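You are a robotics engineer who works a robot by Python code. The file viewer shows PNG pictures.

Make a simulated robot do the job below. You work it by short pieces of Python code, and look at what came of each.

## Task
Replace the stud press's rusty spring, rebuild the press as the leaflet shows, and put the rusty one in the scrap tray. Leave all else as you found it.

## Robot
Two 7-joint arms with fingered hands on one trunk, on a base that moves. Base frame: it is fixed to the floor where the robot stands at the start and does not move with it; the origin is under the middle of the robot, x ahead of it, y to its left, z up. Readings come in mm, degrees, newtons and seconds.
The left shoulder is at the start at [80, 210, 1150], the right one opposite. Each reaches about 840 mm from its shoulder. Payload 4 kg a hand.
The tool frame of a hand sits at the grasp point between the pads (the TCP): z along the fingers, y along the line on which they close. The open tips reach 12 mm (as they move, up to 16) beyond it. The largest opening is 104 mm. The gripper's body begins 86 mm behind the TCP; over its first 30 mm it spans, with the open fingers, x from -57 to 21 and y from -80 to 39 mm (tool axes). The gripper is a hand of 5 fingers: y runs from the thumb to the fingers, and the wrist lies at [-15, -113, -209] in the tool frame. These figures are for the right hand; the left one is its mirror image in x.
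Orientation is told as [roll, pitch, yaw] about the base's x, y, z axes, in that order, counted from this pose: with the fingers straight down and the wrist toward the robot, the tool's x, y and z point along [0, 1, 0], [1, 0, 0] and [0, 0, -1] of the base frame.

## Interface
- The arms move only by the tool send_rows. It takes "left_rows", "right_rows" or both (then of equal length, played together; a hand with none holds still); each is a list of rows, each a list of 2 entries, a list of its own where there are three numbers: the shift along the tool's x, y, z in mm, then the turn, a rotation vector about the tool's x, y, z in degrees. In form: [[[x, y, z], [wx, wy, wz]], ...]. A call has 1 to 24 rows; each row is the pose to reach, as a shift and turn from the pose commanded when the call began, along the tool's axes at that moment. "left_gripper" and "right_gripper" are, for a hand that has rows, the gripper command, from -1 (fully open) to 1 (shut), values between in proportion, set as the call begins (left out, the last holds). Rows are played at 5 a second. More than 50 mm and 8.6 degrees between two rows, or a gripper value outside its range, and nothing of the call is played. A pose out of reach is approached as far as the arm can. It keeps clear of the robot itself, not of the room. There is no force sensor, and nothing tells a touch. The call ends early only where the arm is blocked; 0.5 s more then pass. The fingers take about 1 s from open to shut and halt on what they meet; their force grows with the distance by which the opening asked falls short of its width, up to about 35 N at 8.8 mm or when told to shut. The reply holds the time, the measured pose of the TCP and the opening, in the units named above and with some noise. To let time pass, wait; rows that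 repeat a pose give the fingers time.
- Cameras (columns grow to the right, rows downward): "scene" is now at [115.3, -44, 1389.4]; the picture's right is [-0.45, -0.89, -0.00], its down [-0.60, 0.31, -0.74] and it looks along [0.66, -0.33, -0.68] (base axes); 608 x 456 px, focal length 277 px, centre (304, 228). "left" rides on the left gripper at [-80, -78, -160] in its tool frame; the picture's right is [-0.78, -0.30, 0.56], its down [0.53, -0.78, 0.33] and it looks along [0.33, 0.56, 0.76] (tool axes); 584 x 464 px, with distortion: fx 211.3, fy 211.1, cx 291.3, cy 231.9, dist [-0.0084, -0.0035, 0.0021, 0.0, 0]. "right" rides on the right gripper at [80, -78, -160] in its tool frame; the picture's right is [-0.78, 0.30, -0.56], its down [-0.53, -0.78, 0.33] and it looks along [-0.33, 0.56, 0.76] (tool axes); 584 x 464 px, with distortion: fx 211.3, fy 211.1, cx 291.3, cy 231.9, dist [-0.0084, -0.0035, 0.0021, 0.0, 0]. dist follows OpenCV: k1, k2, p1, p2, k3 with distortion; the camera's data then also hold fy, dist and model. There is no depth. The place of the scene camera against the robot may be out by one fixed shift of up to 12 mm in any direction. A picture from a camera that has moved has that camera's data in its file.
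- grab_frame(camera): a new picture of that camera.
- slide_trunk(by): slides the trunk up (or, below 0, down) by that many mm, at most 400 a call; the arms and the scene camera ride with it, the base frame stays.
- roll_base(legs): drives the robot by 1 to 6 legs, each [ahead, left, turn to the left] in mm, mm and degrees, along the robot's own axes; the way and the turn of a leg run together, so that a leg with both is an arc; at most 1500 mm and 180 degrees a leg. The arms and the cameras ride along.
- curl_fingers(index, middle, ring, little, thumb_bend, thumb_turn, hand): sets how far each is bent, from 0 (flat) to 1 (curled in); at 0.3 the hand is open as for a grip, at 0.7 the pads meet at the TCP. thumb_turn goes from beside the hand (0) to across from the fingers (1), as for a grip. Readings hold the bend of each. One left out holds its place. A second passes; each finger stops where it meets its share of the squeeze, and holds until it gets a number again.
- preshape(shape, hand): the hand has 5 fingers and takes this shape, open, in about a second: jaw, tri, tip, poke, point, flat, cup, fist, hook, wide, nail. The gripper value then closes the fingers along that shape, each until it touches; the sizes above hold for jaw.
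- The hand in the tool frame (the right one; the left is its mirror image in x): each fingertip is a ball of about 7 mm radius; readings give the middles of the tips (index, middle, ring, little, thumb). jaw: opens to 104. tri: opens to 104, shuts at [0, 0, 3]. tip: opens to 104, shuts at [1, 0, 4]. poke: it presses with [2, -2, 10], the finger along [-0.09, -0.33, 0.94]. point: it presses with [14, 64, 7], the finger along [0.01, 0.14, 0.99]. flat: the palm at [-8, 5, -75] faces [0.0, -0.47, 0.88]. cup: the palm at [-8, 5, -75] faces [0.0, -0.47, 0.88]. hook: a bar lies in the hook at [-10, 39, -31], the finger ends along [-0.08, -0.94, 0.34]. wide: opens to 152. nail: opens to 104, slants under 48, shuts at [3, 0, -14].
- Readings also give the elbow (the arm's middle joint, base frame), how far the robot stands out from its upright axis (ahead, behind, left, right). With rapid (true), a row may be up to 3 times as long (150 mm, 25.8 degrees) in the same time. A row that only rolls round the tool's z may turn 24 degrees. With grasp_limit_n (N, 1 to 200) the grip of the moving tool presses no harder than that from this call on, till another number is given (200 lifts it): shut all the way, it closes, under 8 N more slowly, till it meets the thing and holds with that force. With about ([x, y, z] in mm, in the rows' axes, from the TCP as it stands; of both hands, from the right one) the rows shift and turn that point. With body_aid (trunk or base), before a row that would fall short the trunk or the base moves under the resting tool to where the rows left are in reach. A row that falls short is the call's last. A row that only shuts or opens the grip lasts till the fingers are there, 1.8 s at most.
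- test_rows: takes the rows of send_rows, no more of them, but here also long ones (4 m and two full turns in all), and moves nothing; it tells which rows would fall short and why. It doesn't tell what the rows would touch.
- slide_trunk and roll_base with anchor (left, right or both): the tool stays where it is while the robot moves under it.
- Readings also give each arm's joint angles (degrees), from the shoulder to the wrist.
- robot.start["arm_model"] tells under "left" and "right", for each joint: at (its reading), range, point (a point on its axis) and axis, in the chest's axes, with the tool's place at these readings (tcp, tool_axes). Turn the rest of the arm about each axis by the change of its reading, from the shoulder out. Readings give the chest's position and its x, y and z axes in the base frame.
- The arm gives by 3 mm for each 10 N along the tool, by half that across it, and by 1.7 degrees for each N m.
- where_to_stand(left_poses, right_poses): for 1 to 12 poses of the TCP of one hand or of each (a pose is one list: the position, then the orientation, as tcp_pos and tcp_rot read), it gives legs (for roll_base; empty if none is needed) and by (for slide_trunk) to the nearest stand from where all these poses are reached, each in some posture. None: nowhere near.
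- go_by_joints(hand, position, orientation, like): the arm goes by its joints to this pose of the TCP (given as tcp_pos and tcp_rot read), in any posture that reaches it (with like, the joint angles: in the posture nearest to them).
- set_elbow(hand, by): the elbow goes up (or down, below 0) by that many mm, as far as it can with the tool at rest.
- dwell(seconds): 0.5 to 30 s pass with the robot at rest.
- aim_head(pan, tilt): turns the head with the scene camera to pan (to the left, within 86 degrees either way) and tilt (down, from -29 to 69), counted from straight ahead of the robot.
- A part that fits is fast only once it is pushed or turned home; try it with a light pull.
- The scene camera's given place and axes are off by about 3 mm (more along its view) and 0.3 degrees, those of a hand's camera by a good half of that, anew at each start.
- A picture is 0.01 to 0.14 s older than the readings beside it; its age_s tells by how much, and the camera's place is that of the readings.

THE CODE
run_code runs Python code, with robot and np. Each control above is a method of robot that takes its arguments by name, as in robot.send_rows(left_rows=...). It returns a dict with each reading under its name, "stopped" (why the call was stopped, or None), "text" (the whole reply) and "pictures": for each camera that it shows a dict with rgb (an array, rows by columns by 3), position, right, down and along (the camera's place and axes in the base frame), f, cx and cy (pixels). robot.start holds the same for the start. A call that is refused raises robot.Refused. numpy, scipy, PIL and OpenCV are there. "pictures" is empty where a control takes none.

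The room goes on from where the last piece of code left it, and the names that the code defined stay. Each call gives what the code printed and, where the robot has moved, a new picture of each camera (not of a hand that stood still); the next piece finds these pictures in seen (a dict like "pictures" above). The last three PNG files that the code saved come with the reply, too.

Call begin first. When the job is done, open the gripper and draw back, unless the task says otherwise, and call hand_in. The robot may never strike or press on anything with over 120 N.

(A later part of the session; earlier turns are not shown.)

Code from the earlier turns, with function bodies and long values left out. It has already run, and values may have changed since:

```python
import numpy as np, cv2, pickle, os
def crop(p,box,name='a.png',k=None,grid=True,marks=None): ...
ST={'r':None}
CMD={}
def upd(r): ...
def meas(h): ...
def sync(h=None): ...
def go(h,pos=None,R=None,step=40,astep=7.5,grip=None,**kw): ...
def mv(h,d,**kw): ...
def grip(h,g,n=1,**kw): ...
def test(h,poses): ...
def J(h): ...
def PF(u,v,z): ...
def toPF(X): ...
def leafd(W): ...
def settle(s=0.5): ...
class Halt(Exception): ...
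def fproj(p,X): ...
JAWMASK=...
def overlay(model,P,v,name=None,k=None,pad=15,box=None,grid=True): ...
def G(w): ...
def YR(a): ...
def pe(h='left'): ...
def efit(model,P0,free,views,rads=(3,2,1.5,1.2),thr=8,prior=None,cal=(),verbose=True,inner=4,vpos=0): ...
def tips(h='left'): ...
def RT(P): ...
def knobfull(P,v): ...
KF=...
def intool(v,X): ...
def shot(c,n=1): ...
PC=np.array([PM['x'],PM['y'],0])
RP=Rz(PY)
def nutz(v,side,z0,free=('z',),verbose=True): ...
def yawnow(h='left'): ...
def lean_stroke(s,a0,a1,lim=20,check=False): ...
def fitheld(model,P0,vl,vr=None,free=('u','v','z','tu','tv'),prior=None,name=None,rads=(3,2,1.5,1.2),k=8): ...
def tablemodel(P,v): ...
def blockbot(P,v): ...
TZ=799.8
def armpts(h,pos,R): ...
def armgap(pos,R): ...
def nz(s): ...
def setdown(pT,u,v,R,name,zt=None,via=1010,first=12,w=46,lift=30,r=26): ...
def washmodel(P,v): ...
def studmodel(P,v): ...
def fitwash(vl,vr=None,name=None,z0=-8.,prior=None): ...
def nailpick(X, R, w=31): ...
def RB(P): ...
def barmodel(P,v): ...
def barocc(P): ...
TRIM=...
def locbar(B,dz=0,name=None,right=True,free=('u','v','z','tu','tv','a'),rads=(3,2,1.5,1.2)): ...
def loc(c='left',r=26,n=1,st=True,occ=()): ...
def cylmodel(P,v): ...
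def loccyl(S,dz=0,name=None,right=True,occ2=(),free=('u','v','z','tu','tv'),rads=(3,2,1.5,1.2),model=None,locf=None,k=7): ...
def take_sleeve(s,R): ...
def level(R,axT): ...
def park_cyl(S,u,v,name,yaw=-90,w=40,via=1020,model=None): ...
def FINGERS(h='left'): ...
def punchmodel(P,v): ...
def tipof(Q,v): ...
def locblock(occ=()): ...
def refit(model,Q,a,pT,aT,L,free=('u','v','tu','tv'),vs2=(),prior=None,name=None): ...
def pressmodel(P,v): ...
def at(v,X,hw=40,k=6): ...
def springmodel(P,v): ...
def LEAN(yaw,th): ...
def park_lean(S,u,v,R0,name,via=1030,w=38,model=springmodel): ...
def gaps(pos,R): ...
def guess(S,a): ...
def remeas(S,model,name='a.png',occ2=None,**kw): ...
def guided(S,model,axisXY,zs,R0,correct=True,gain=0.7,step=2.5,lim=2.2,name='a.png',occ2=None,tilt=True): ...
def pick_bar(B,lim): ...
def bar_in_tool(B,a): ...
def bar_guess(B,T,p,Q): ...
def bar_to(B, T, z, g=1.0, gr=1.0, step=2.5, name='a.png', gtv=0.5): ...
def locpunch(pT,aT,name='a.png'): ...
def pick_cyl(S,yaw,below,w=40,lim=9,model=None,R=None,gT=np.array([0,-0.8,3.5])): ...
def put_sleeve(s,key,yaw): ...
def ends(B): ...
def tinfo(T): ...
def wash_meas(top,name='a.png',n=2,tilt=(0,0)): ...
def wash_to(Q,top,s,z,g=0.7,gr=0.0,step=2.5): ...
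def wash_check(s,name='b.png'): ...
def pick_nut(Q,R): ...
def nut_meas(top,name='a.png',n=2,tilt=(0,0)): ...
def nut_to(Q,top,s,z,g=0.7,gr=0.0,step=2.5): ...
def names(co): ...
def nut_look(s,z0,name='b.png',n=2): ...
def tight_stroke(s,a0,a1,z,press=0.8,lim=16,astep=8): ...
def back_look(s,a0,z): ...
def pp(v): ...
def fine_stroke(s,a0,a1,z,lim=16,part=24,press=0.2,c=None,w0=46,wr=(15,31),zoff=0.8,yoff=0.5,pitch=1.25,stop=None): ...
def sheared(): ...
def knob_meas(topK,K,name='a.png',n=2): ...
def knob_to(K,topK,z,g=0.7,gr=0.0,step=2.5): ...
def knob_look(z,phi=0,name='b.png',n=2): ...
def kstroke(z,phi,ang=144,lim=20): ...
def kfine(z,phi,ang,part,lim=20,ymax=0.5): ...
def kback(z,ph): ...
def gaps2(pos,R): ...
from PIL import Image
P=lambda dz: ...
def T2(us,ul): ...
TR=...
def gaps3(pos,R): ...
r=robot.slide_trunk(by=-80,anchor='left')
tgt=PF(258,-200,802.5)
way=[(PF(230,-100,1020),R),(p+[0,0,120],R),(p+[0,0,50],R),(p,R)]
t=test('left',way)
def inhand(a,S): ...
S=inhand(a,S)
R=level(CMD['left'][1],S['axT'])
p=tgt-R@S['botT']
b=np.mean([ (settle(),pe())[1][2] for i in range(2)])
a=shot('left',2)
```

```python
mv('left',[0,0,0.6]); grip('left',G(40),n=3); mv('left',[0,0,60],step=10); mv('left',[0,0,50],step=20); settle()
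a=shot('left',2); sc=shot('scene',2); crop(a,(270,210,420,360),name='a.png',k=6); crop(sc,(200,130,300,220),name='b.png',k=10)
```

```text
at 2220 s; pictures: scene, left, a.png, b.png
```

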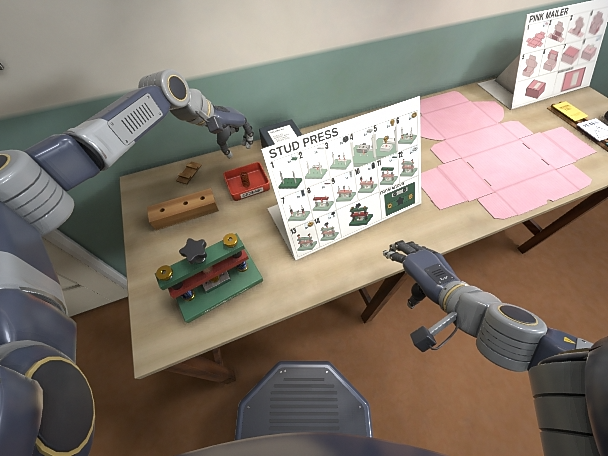

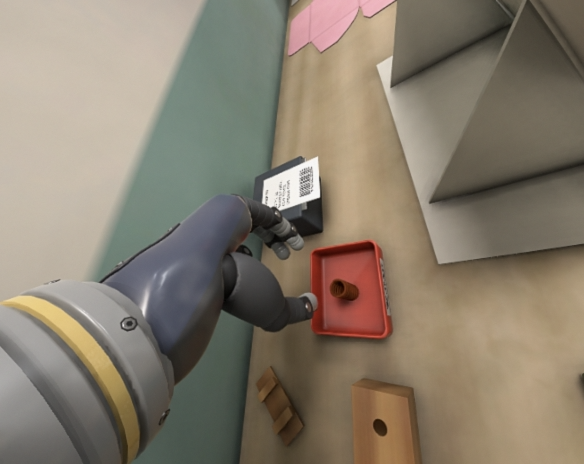

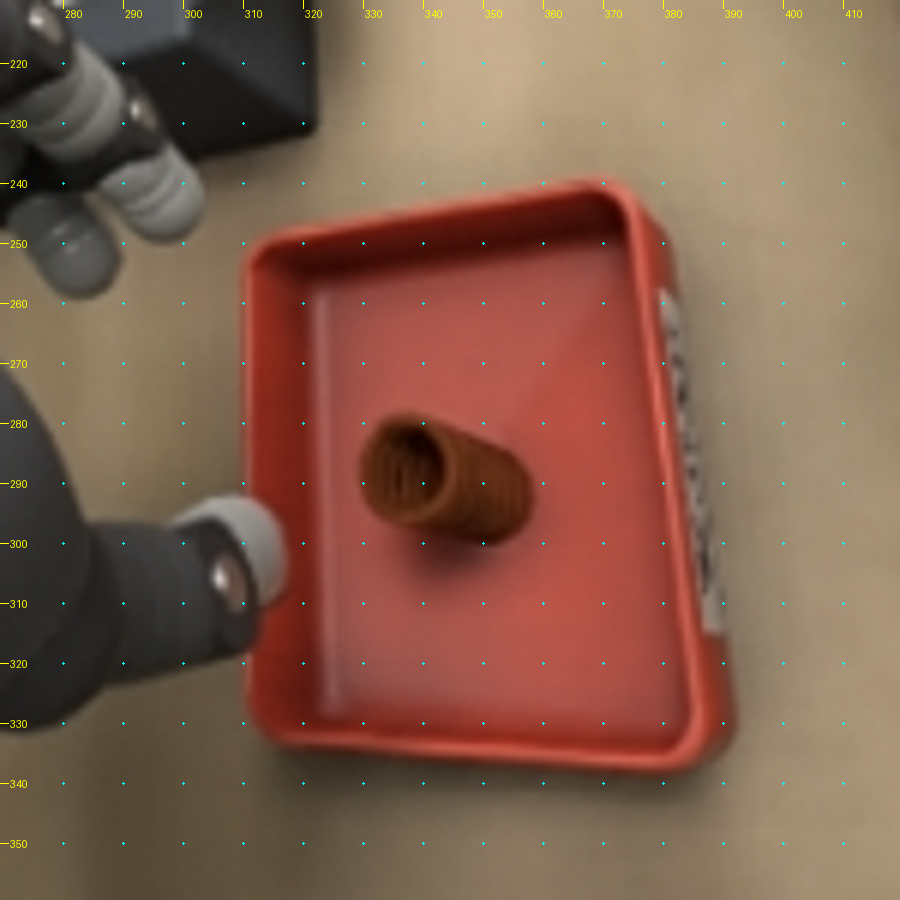

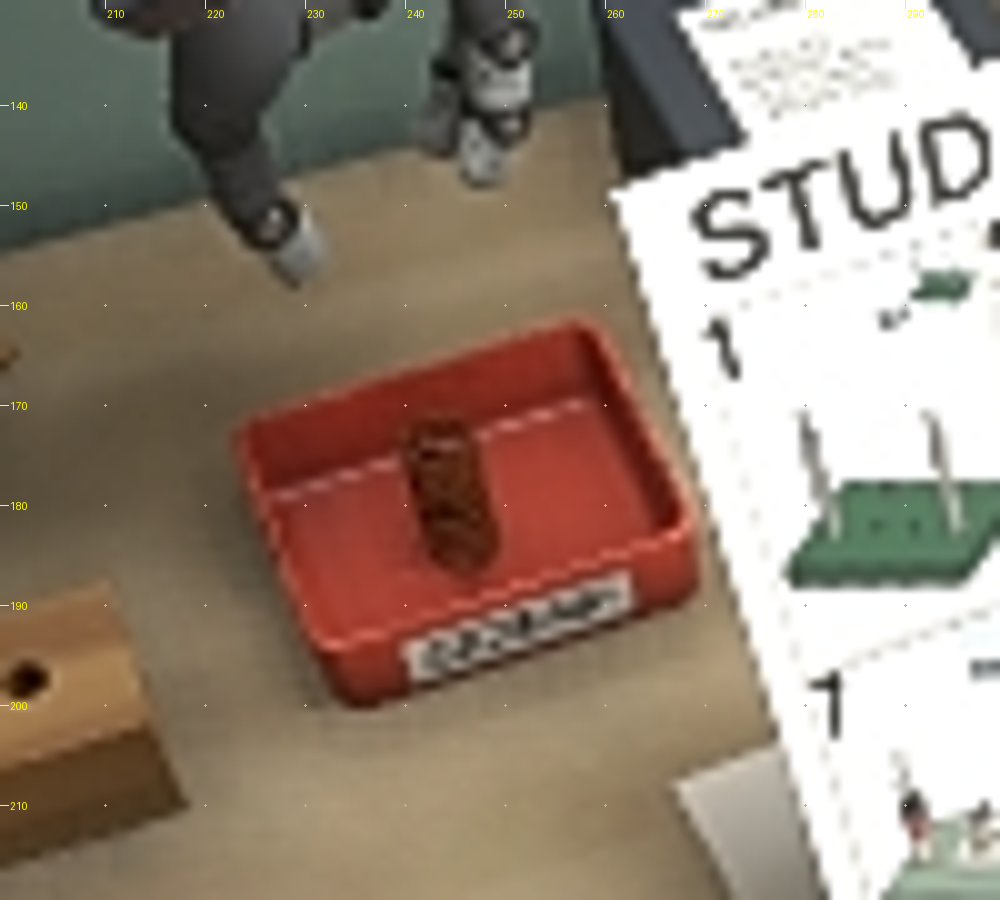

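```python
way=[(PF(230,-100,1030),YR(-75)),(PF(130,20,1080),YR(-65)),(PF(20,170,1080),YR(-60))]
for w in way: print(gaps3(*w))
print(test('left',way).split('\n')[0])
for w in way: go('left',*w,step=25,astep=5)
grip('left',-1,n=3); settle()
sc=shot('scene',3); s0=robot.start['pictures']['scene']
import cv2
def ortho(p,z=TZ,k=1.0):
    us=np.arange(480,-220,-1/k); vs=np.arange(300,-700,-1/k); U,V=np.meshgrid(us,vs,indexing='ij')
    X=np.array([PC[0],PC[1],0])+np.stack([U,V,U*0+z],-1).reshape(-1,3)@RP.T
    uv=fproj(p,X).reshape(U.shape+(2,)).astype('float32'); return cv2.remap(np.asarray(p['rgb']).astype('uint8'),uv[...,0],uv[...,1],cv2.INTER_CUBIC)
try:
    Image.fromarray(np.vstack([ortho(s0),ortho(sc)])).save('a.png')
except Exception as e: print(e,s0.keys())
```

```text
{'leaf': 129, 'frame': 179, 'knob': 165, 'base': 231, 'table': 219, 'block': 174, 'right': 425, 'printer': 199, 'maxu': 305}
{'leaf': 158, 'frame': 118, 'knob': 100, 'base': 245, 'table': 269, 'block': 224, 'right': 429, 'printer': 347, 'maxu': 214}
{'leaf': 307, 'frame': 103, 'knob': 100, 'base': 245, 'table': 269, 'block': 253, 'right': 457, 'printer': 513, 'maxu': 107}
every row is in reach
at 2232 s; pictures: scene, left, a.png
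```

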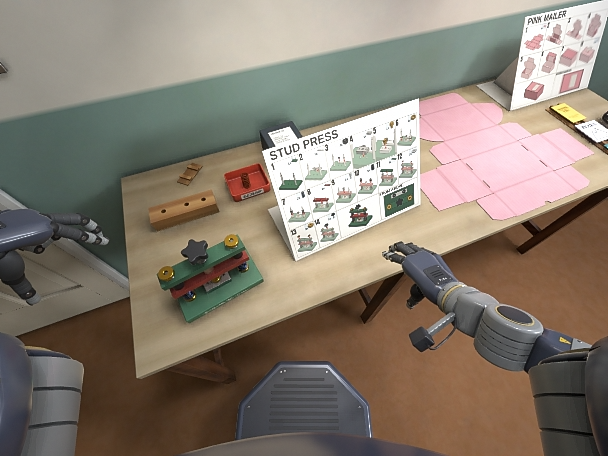

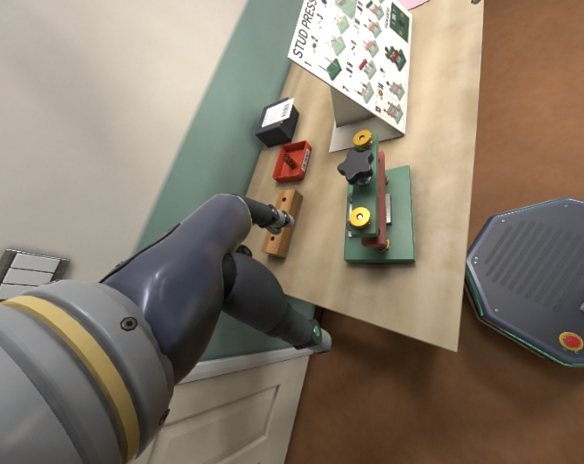

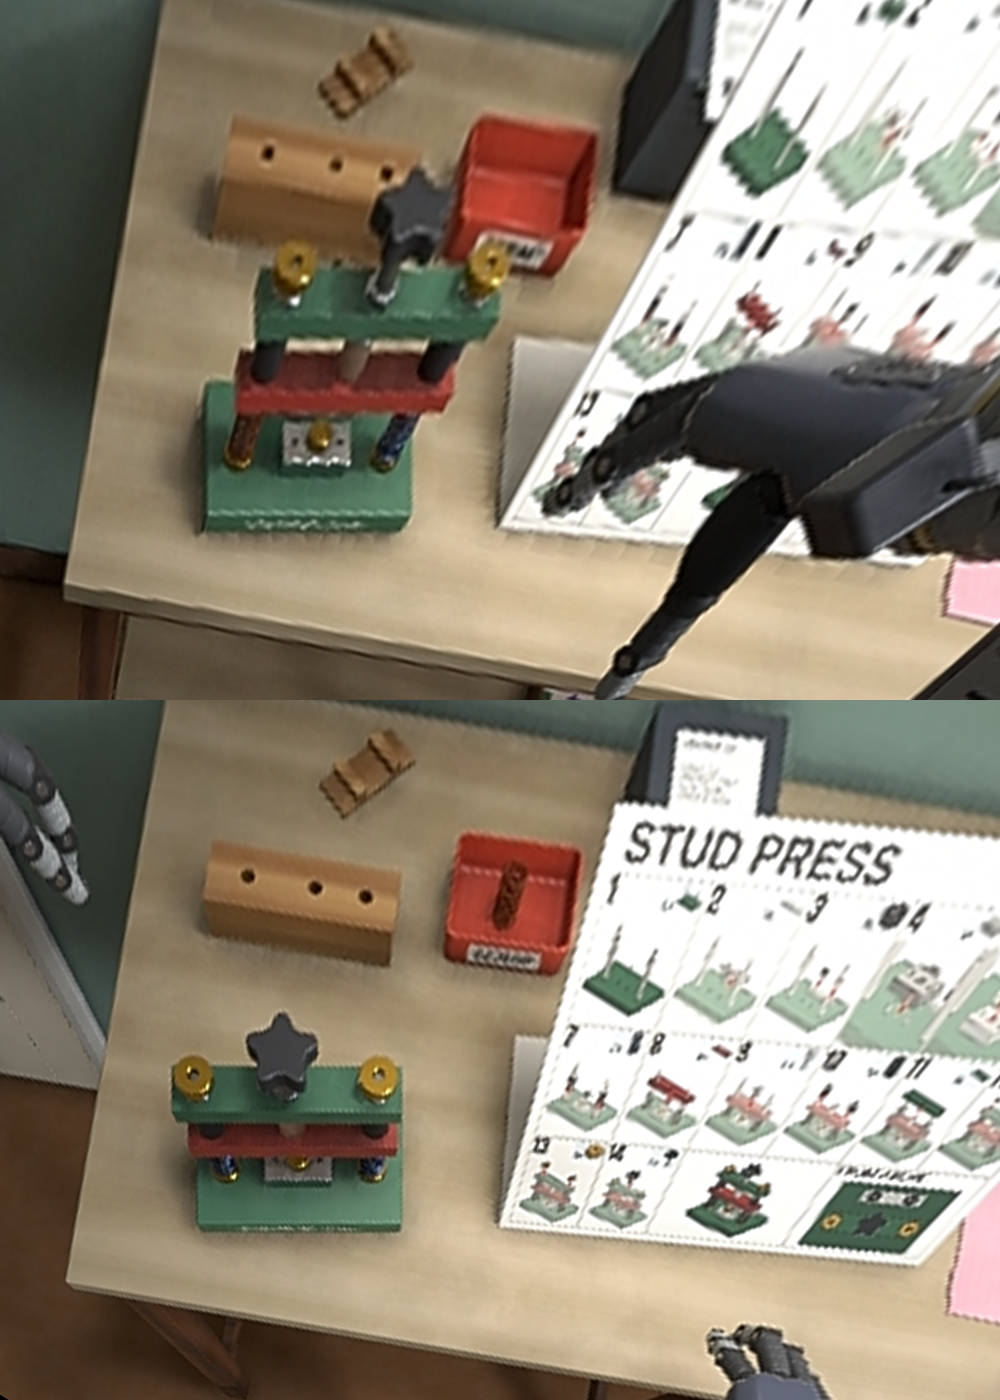

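```python
upd(robot.dwell(seconds=5)); sc=shot('scene',3); vl=loc(st=False,n=3)
vv=dict(vl,mask=[JAWMASK['left']])
for s in (1,-1): nutz(vv,s,967)
m=lambda P,v:(knobfull(P,v)[0][:4],knobfull(P,v)[1])
K=efit(m,dict(KF,u=0,v=0.5,z=995.4,tu=0,tv=0,phi=0),['z','phi'],[vv],rads=(2,1.5,1.2))
print(pp(shot('left')),ST['r']['left_grip_width'],ST['r']['right_grip_width'])
crop(sc,(140,150,290,330),name='a.png',k=6); crop(vl,(260,115,430,275),name='b.png',k=6)
```

```text
nut left 0.00 70.00 967.00 mad 0.15
  nut left 0.00 -70.00 966.78 mad 0.15
n [93] mad 0.19 z=995.64(0.13) phi=-1.13(0.34)
[0.22 0.95 0.01] 97.4 103.7
at 2240 s; pictures: scene, a.png, b.png
```

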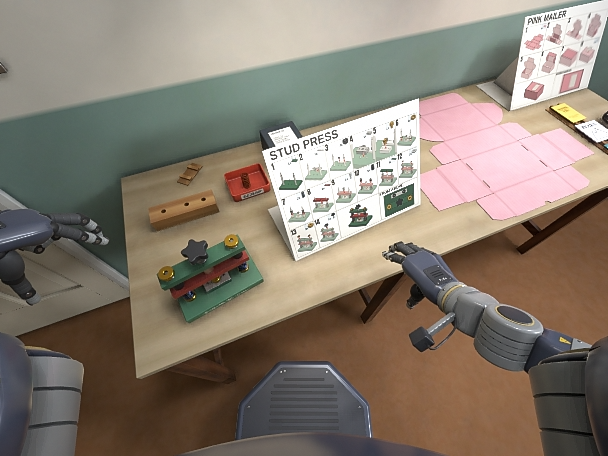

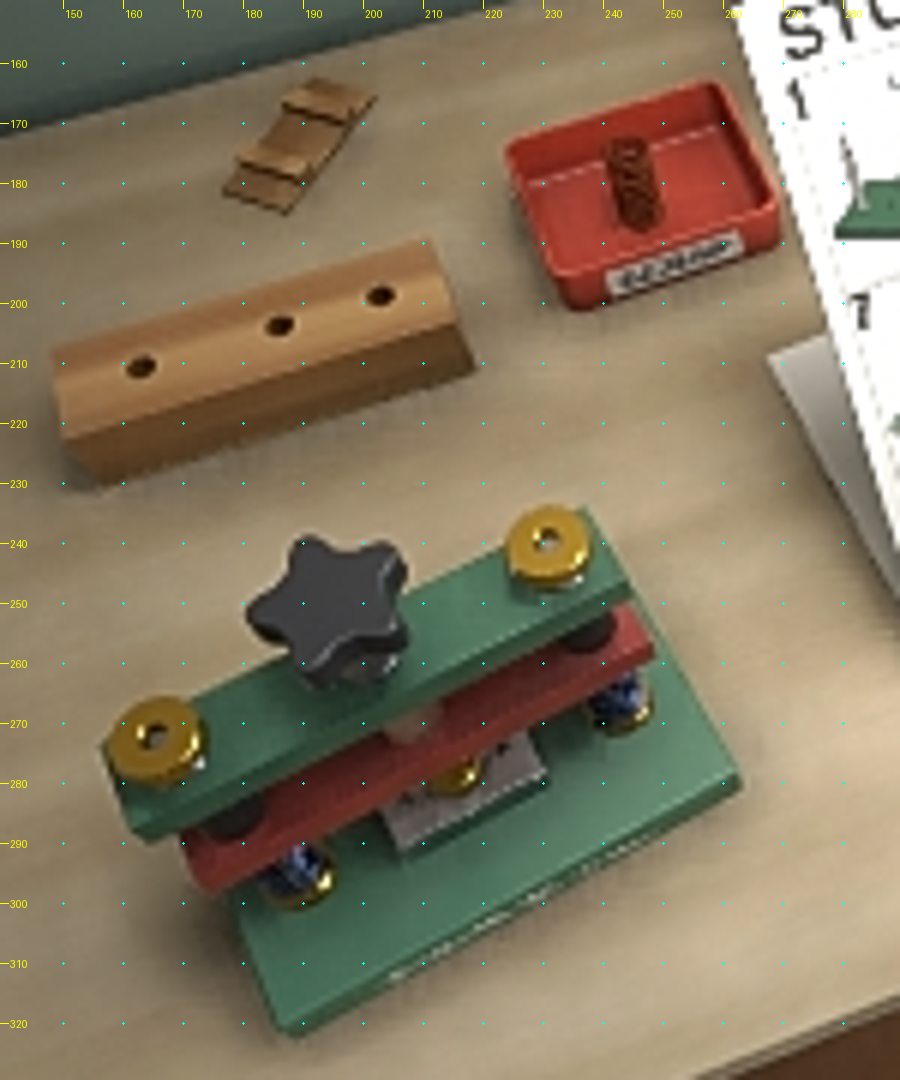

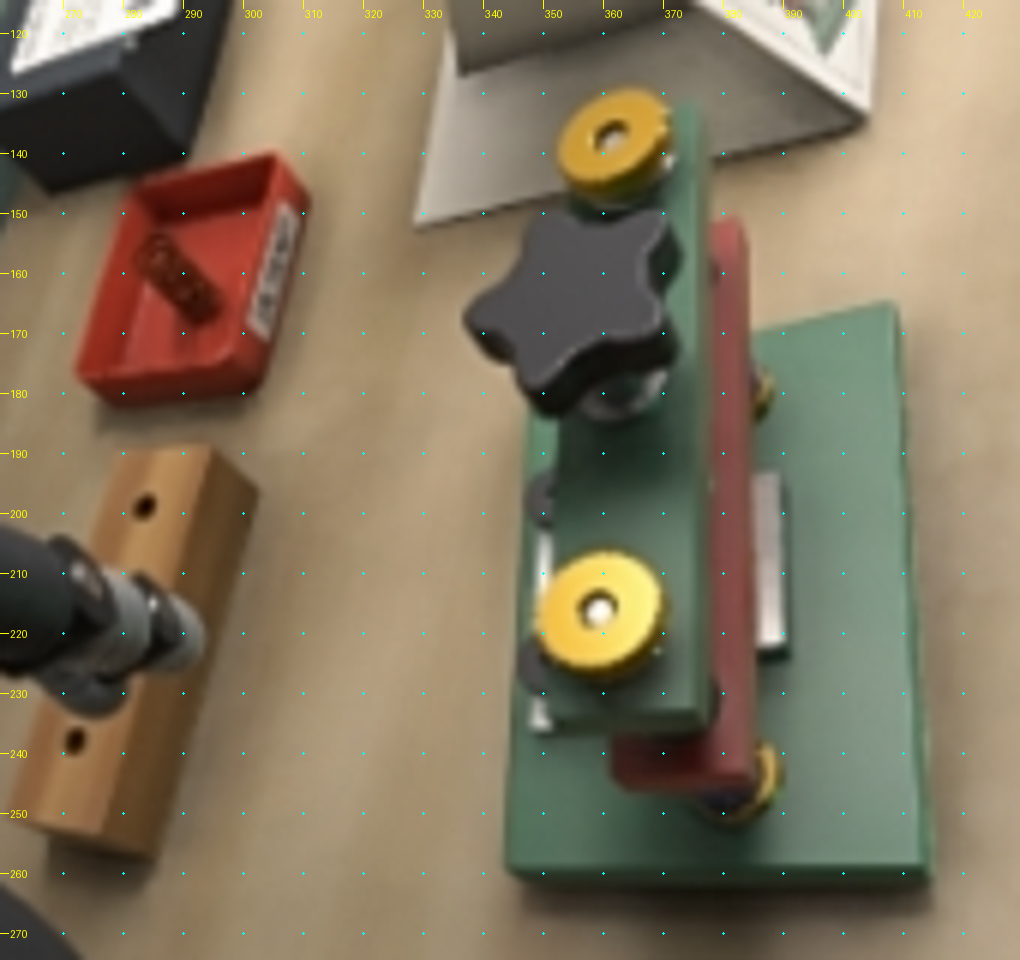

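Request:
hand_in()

```text
Handed in.
```

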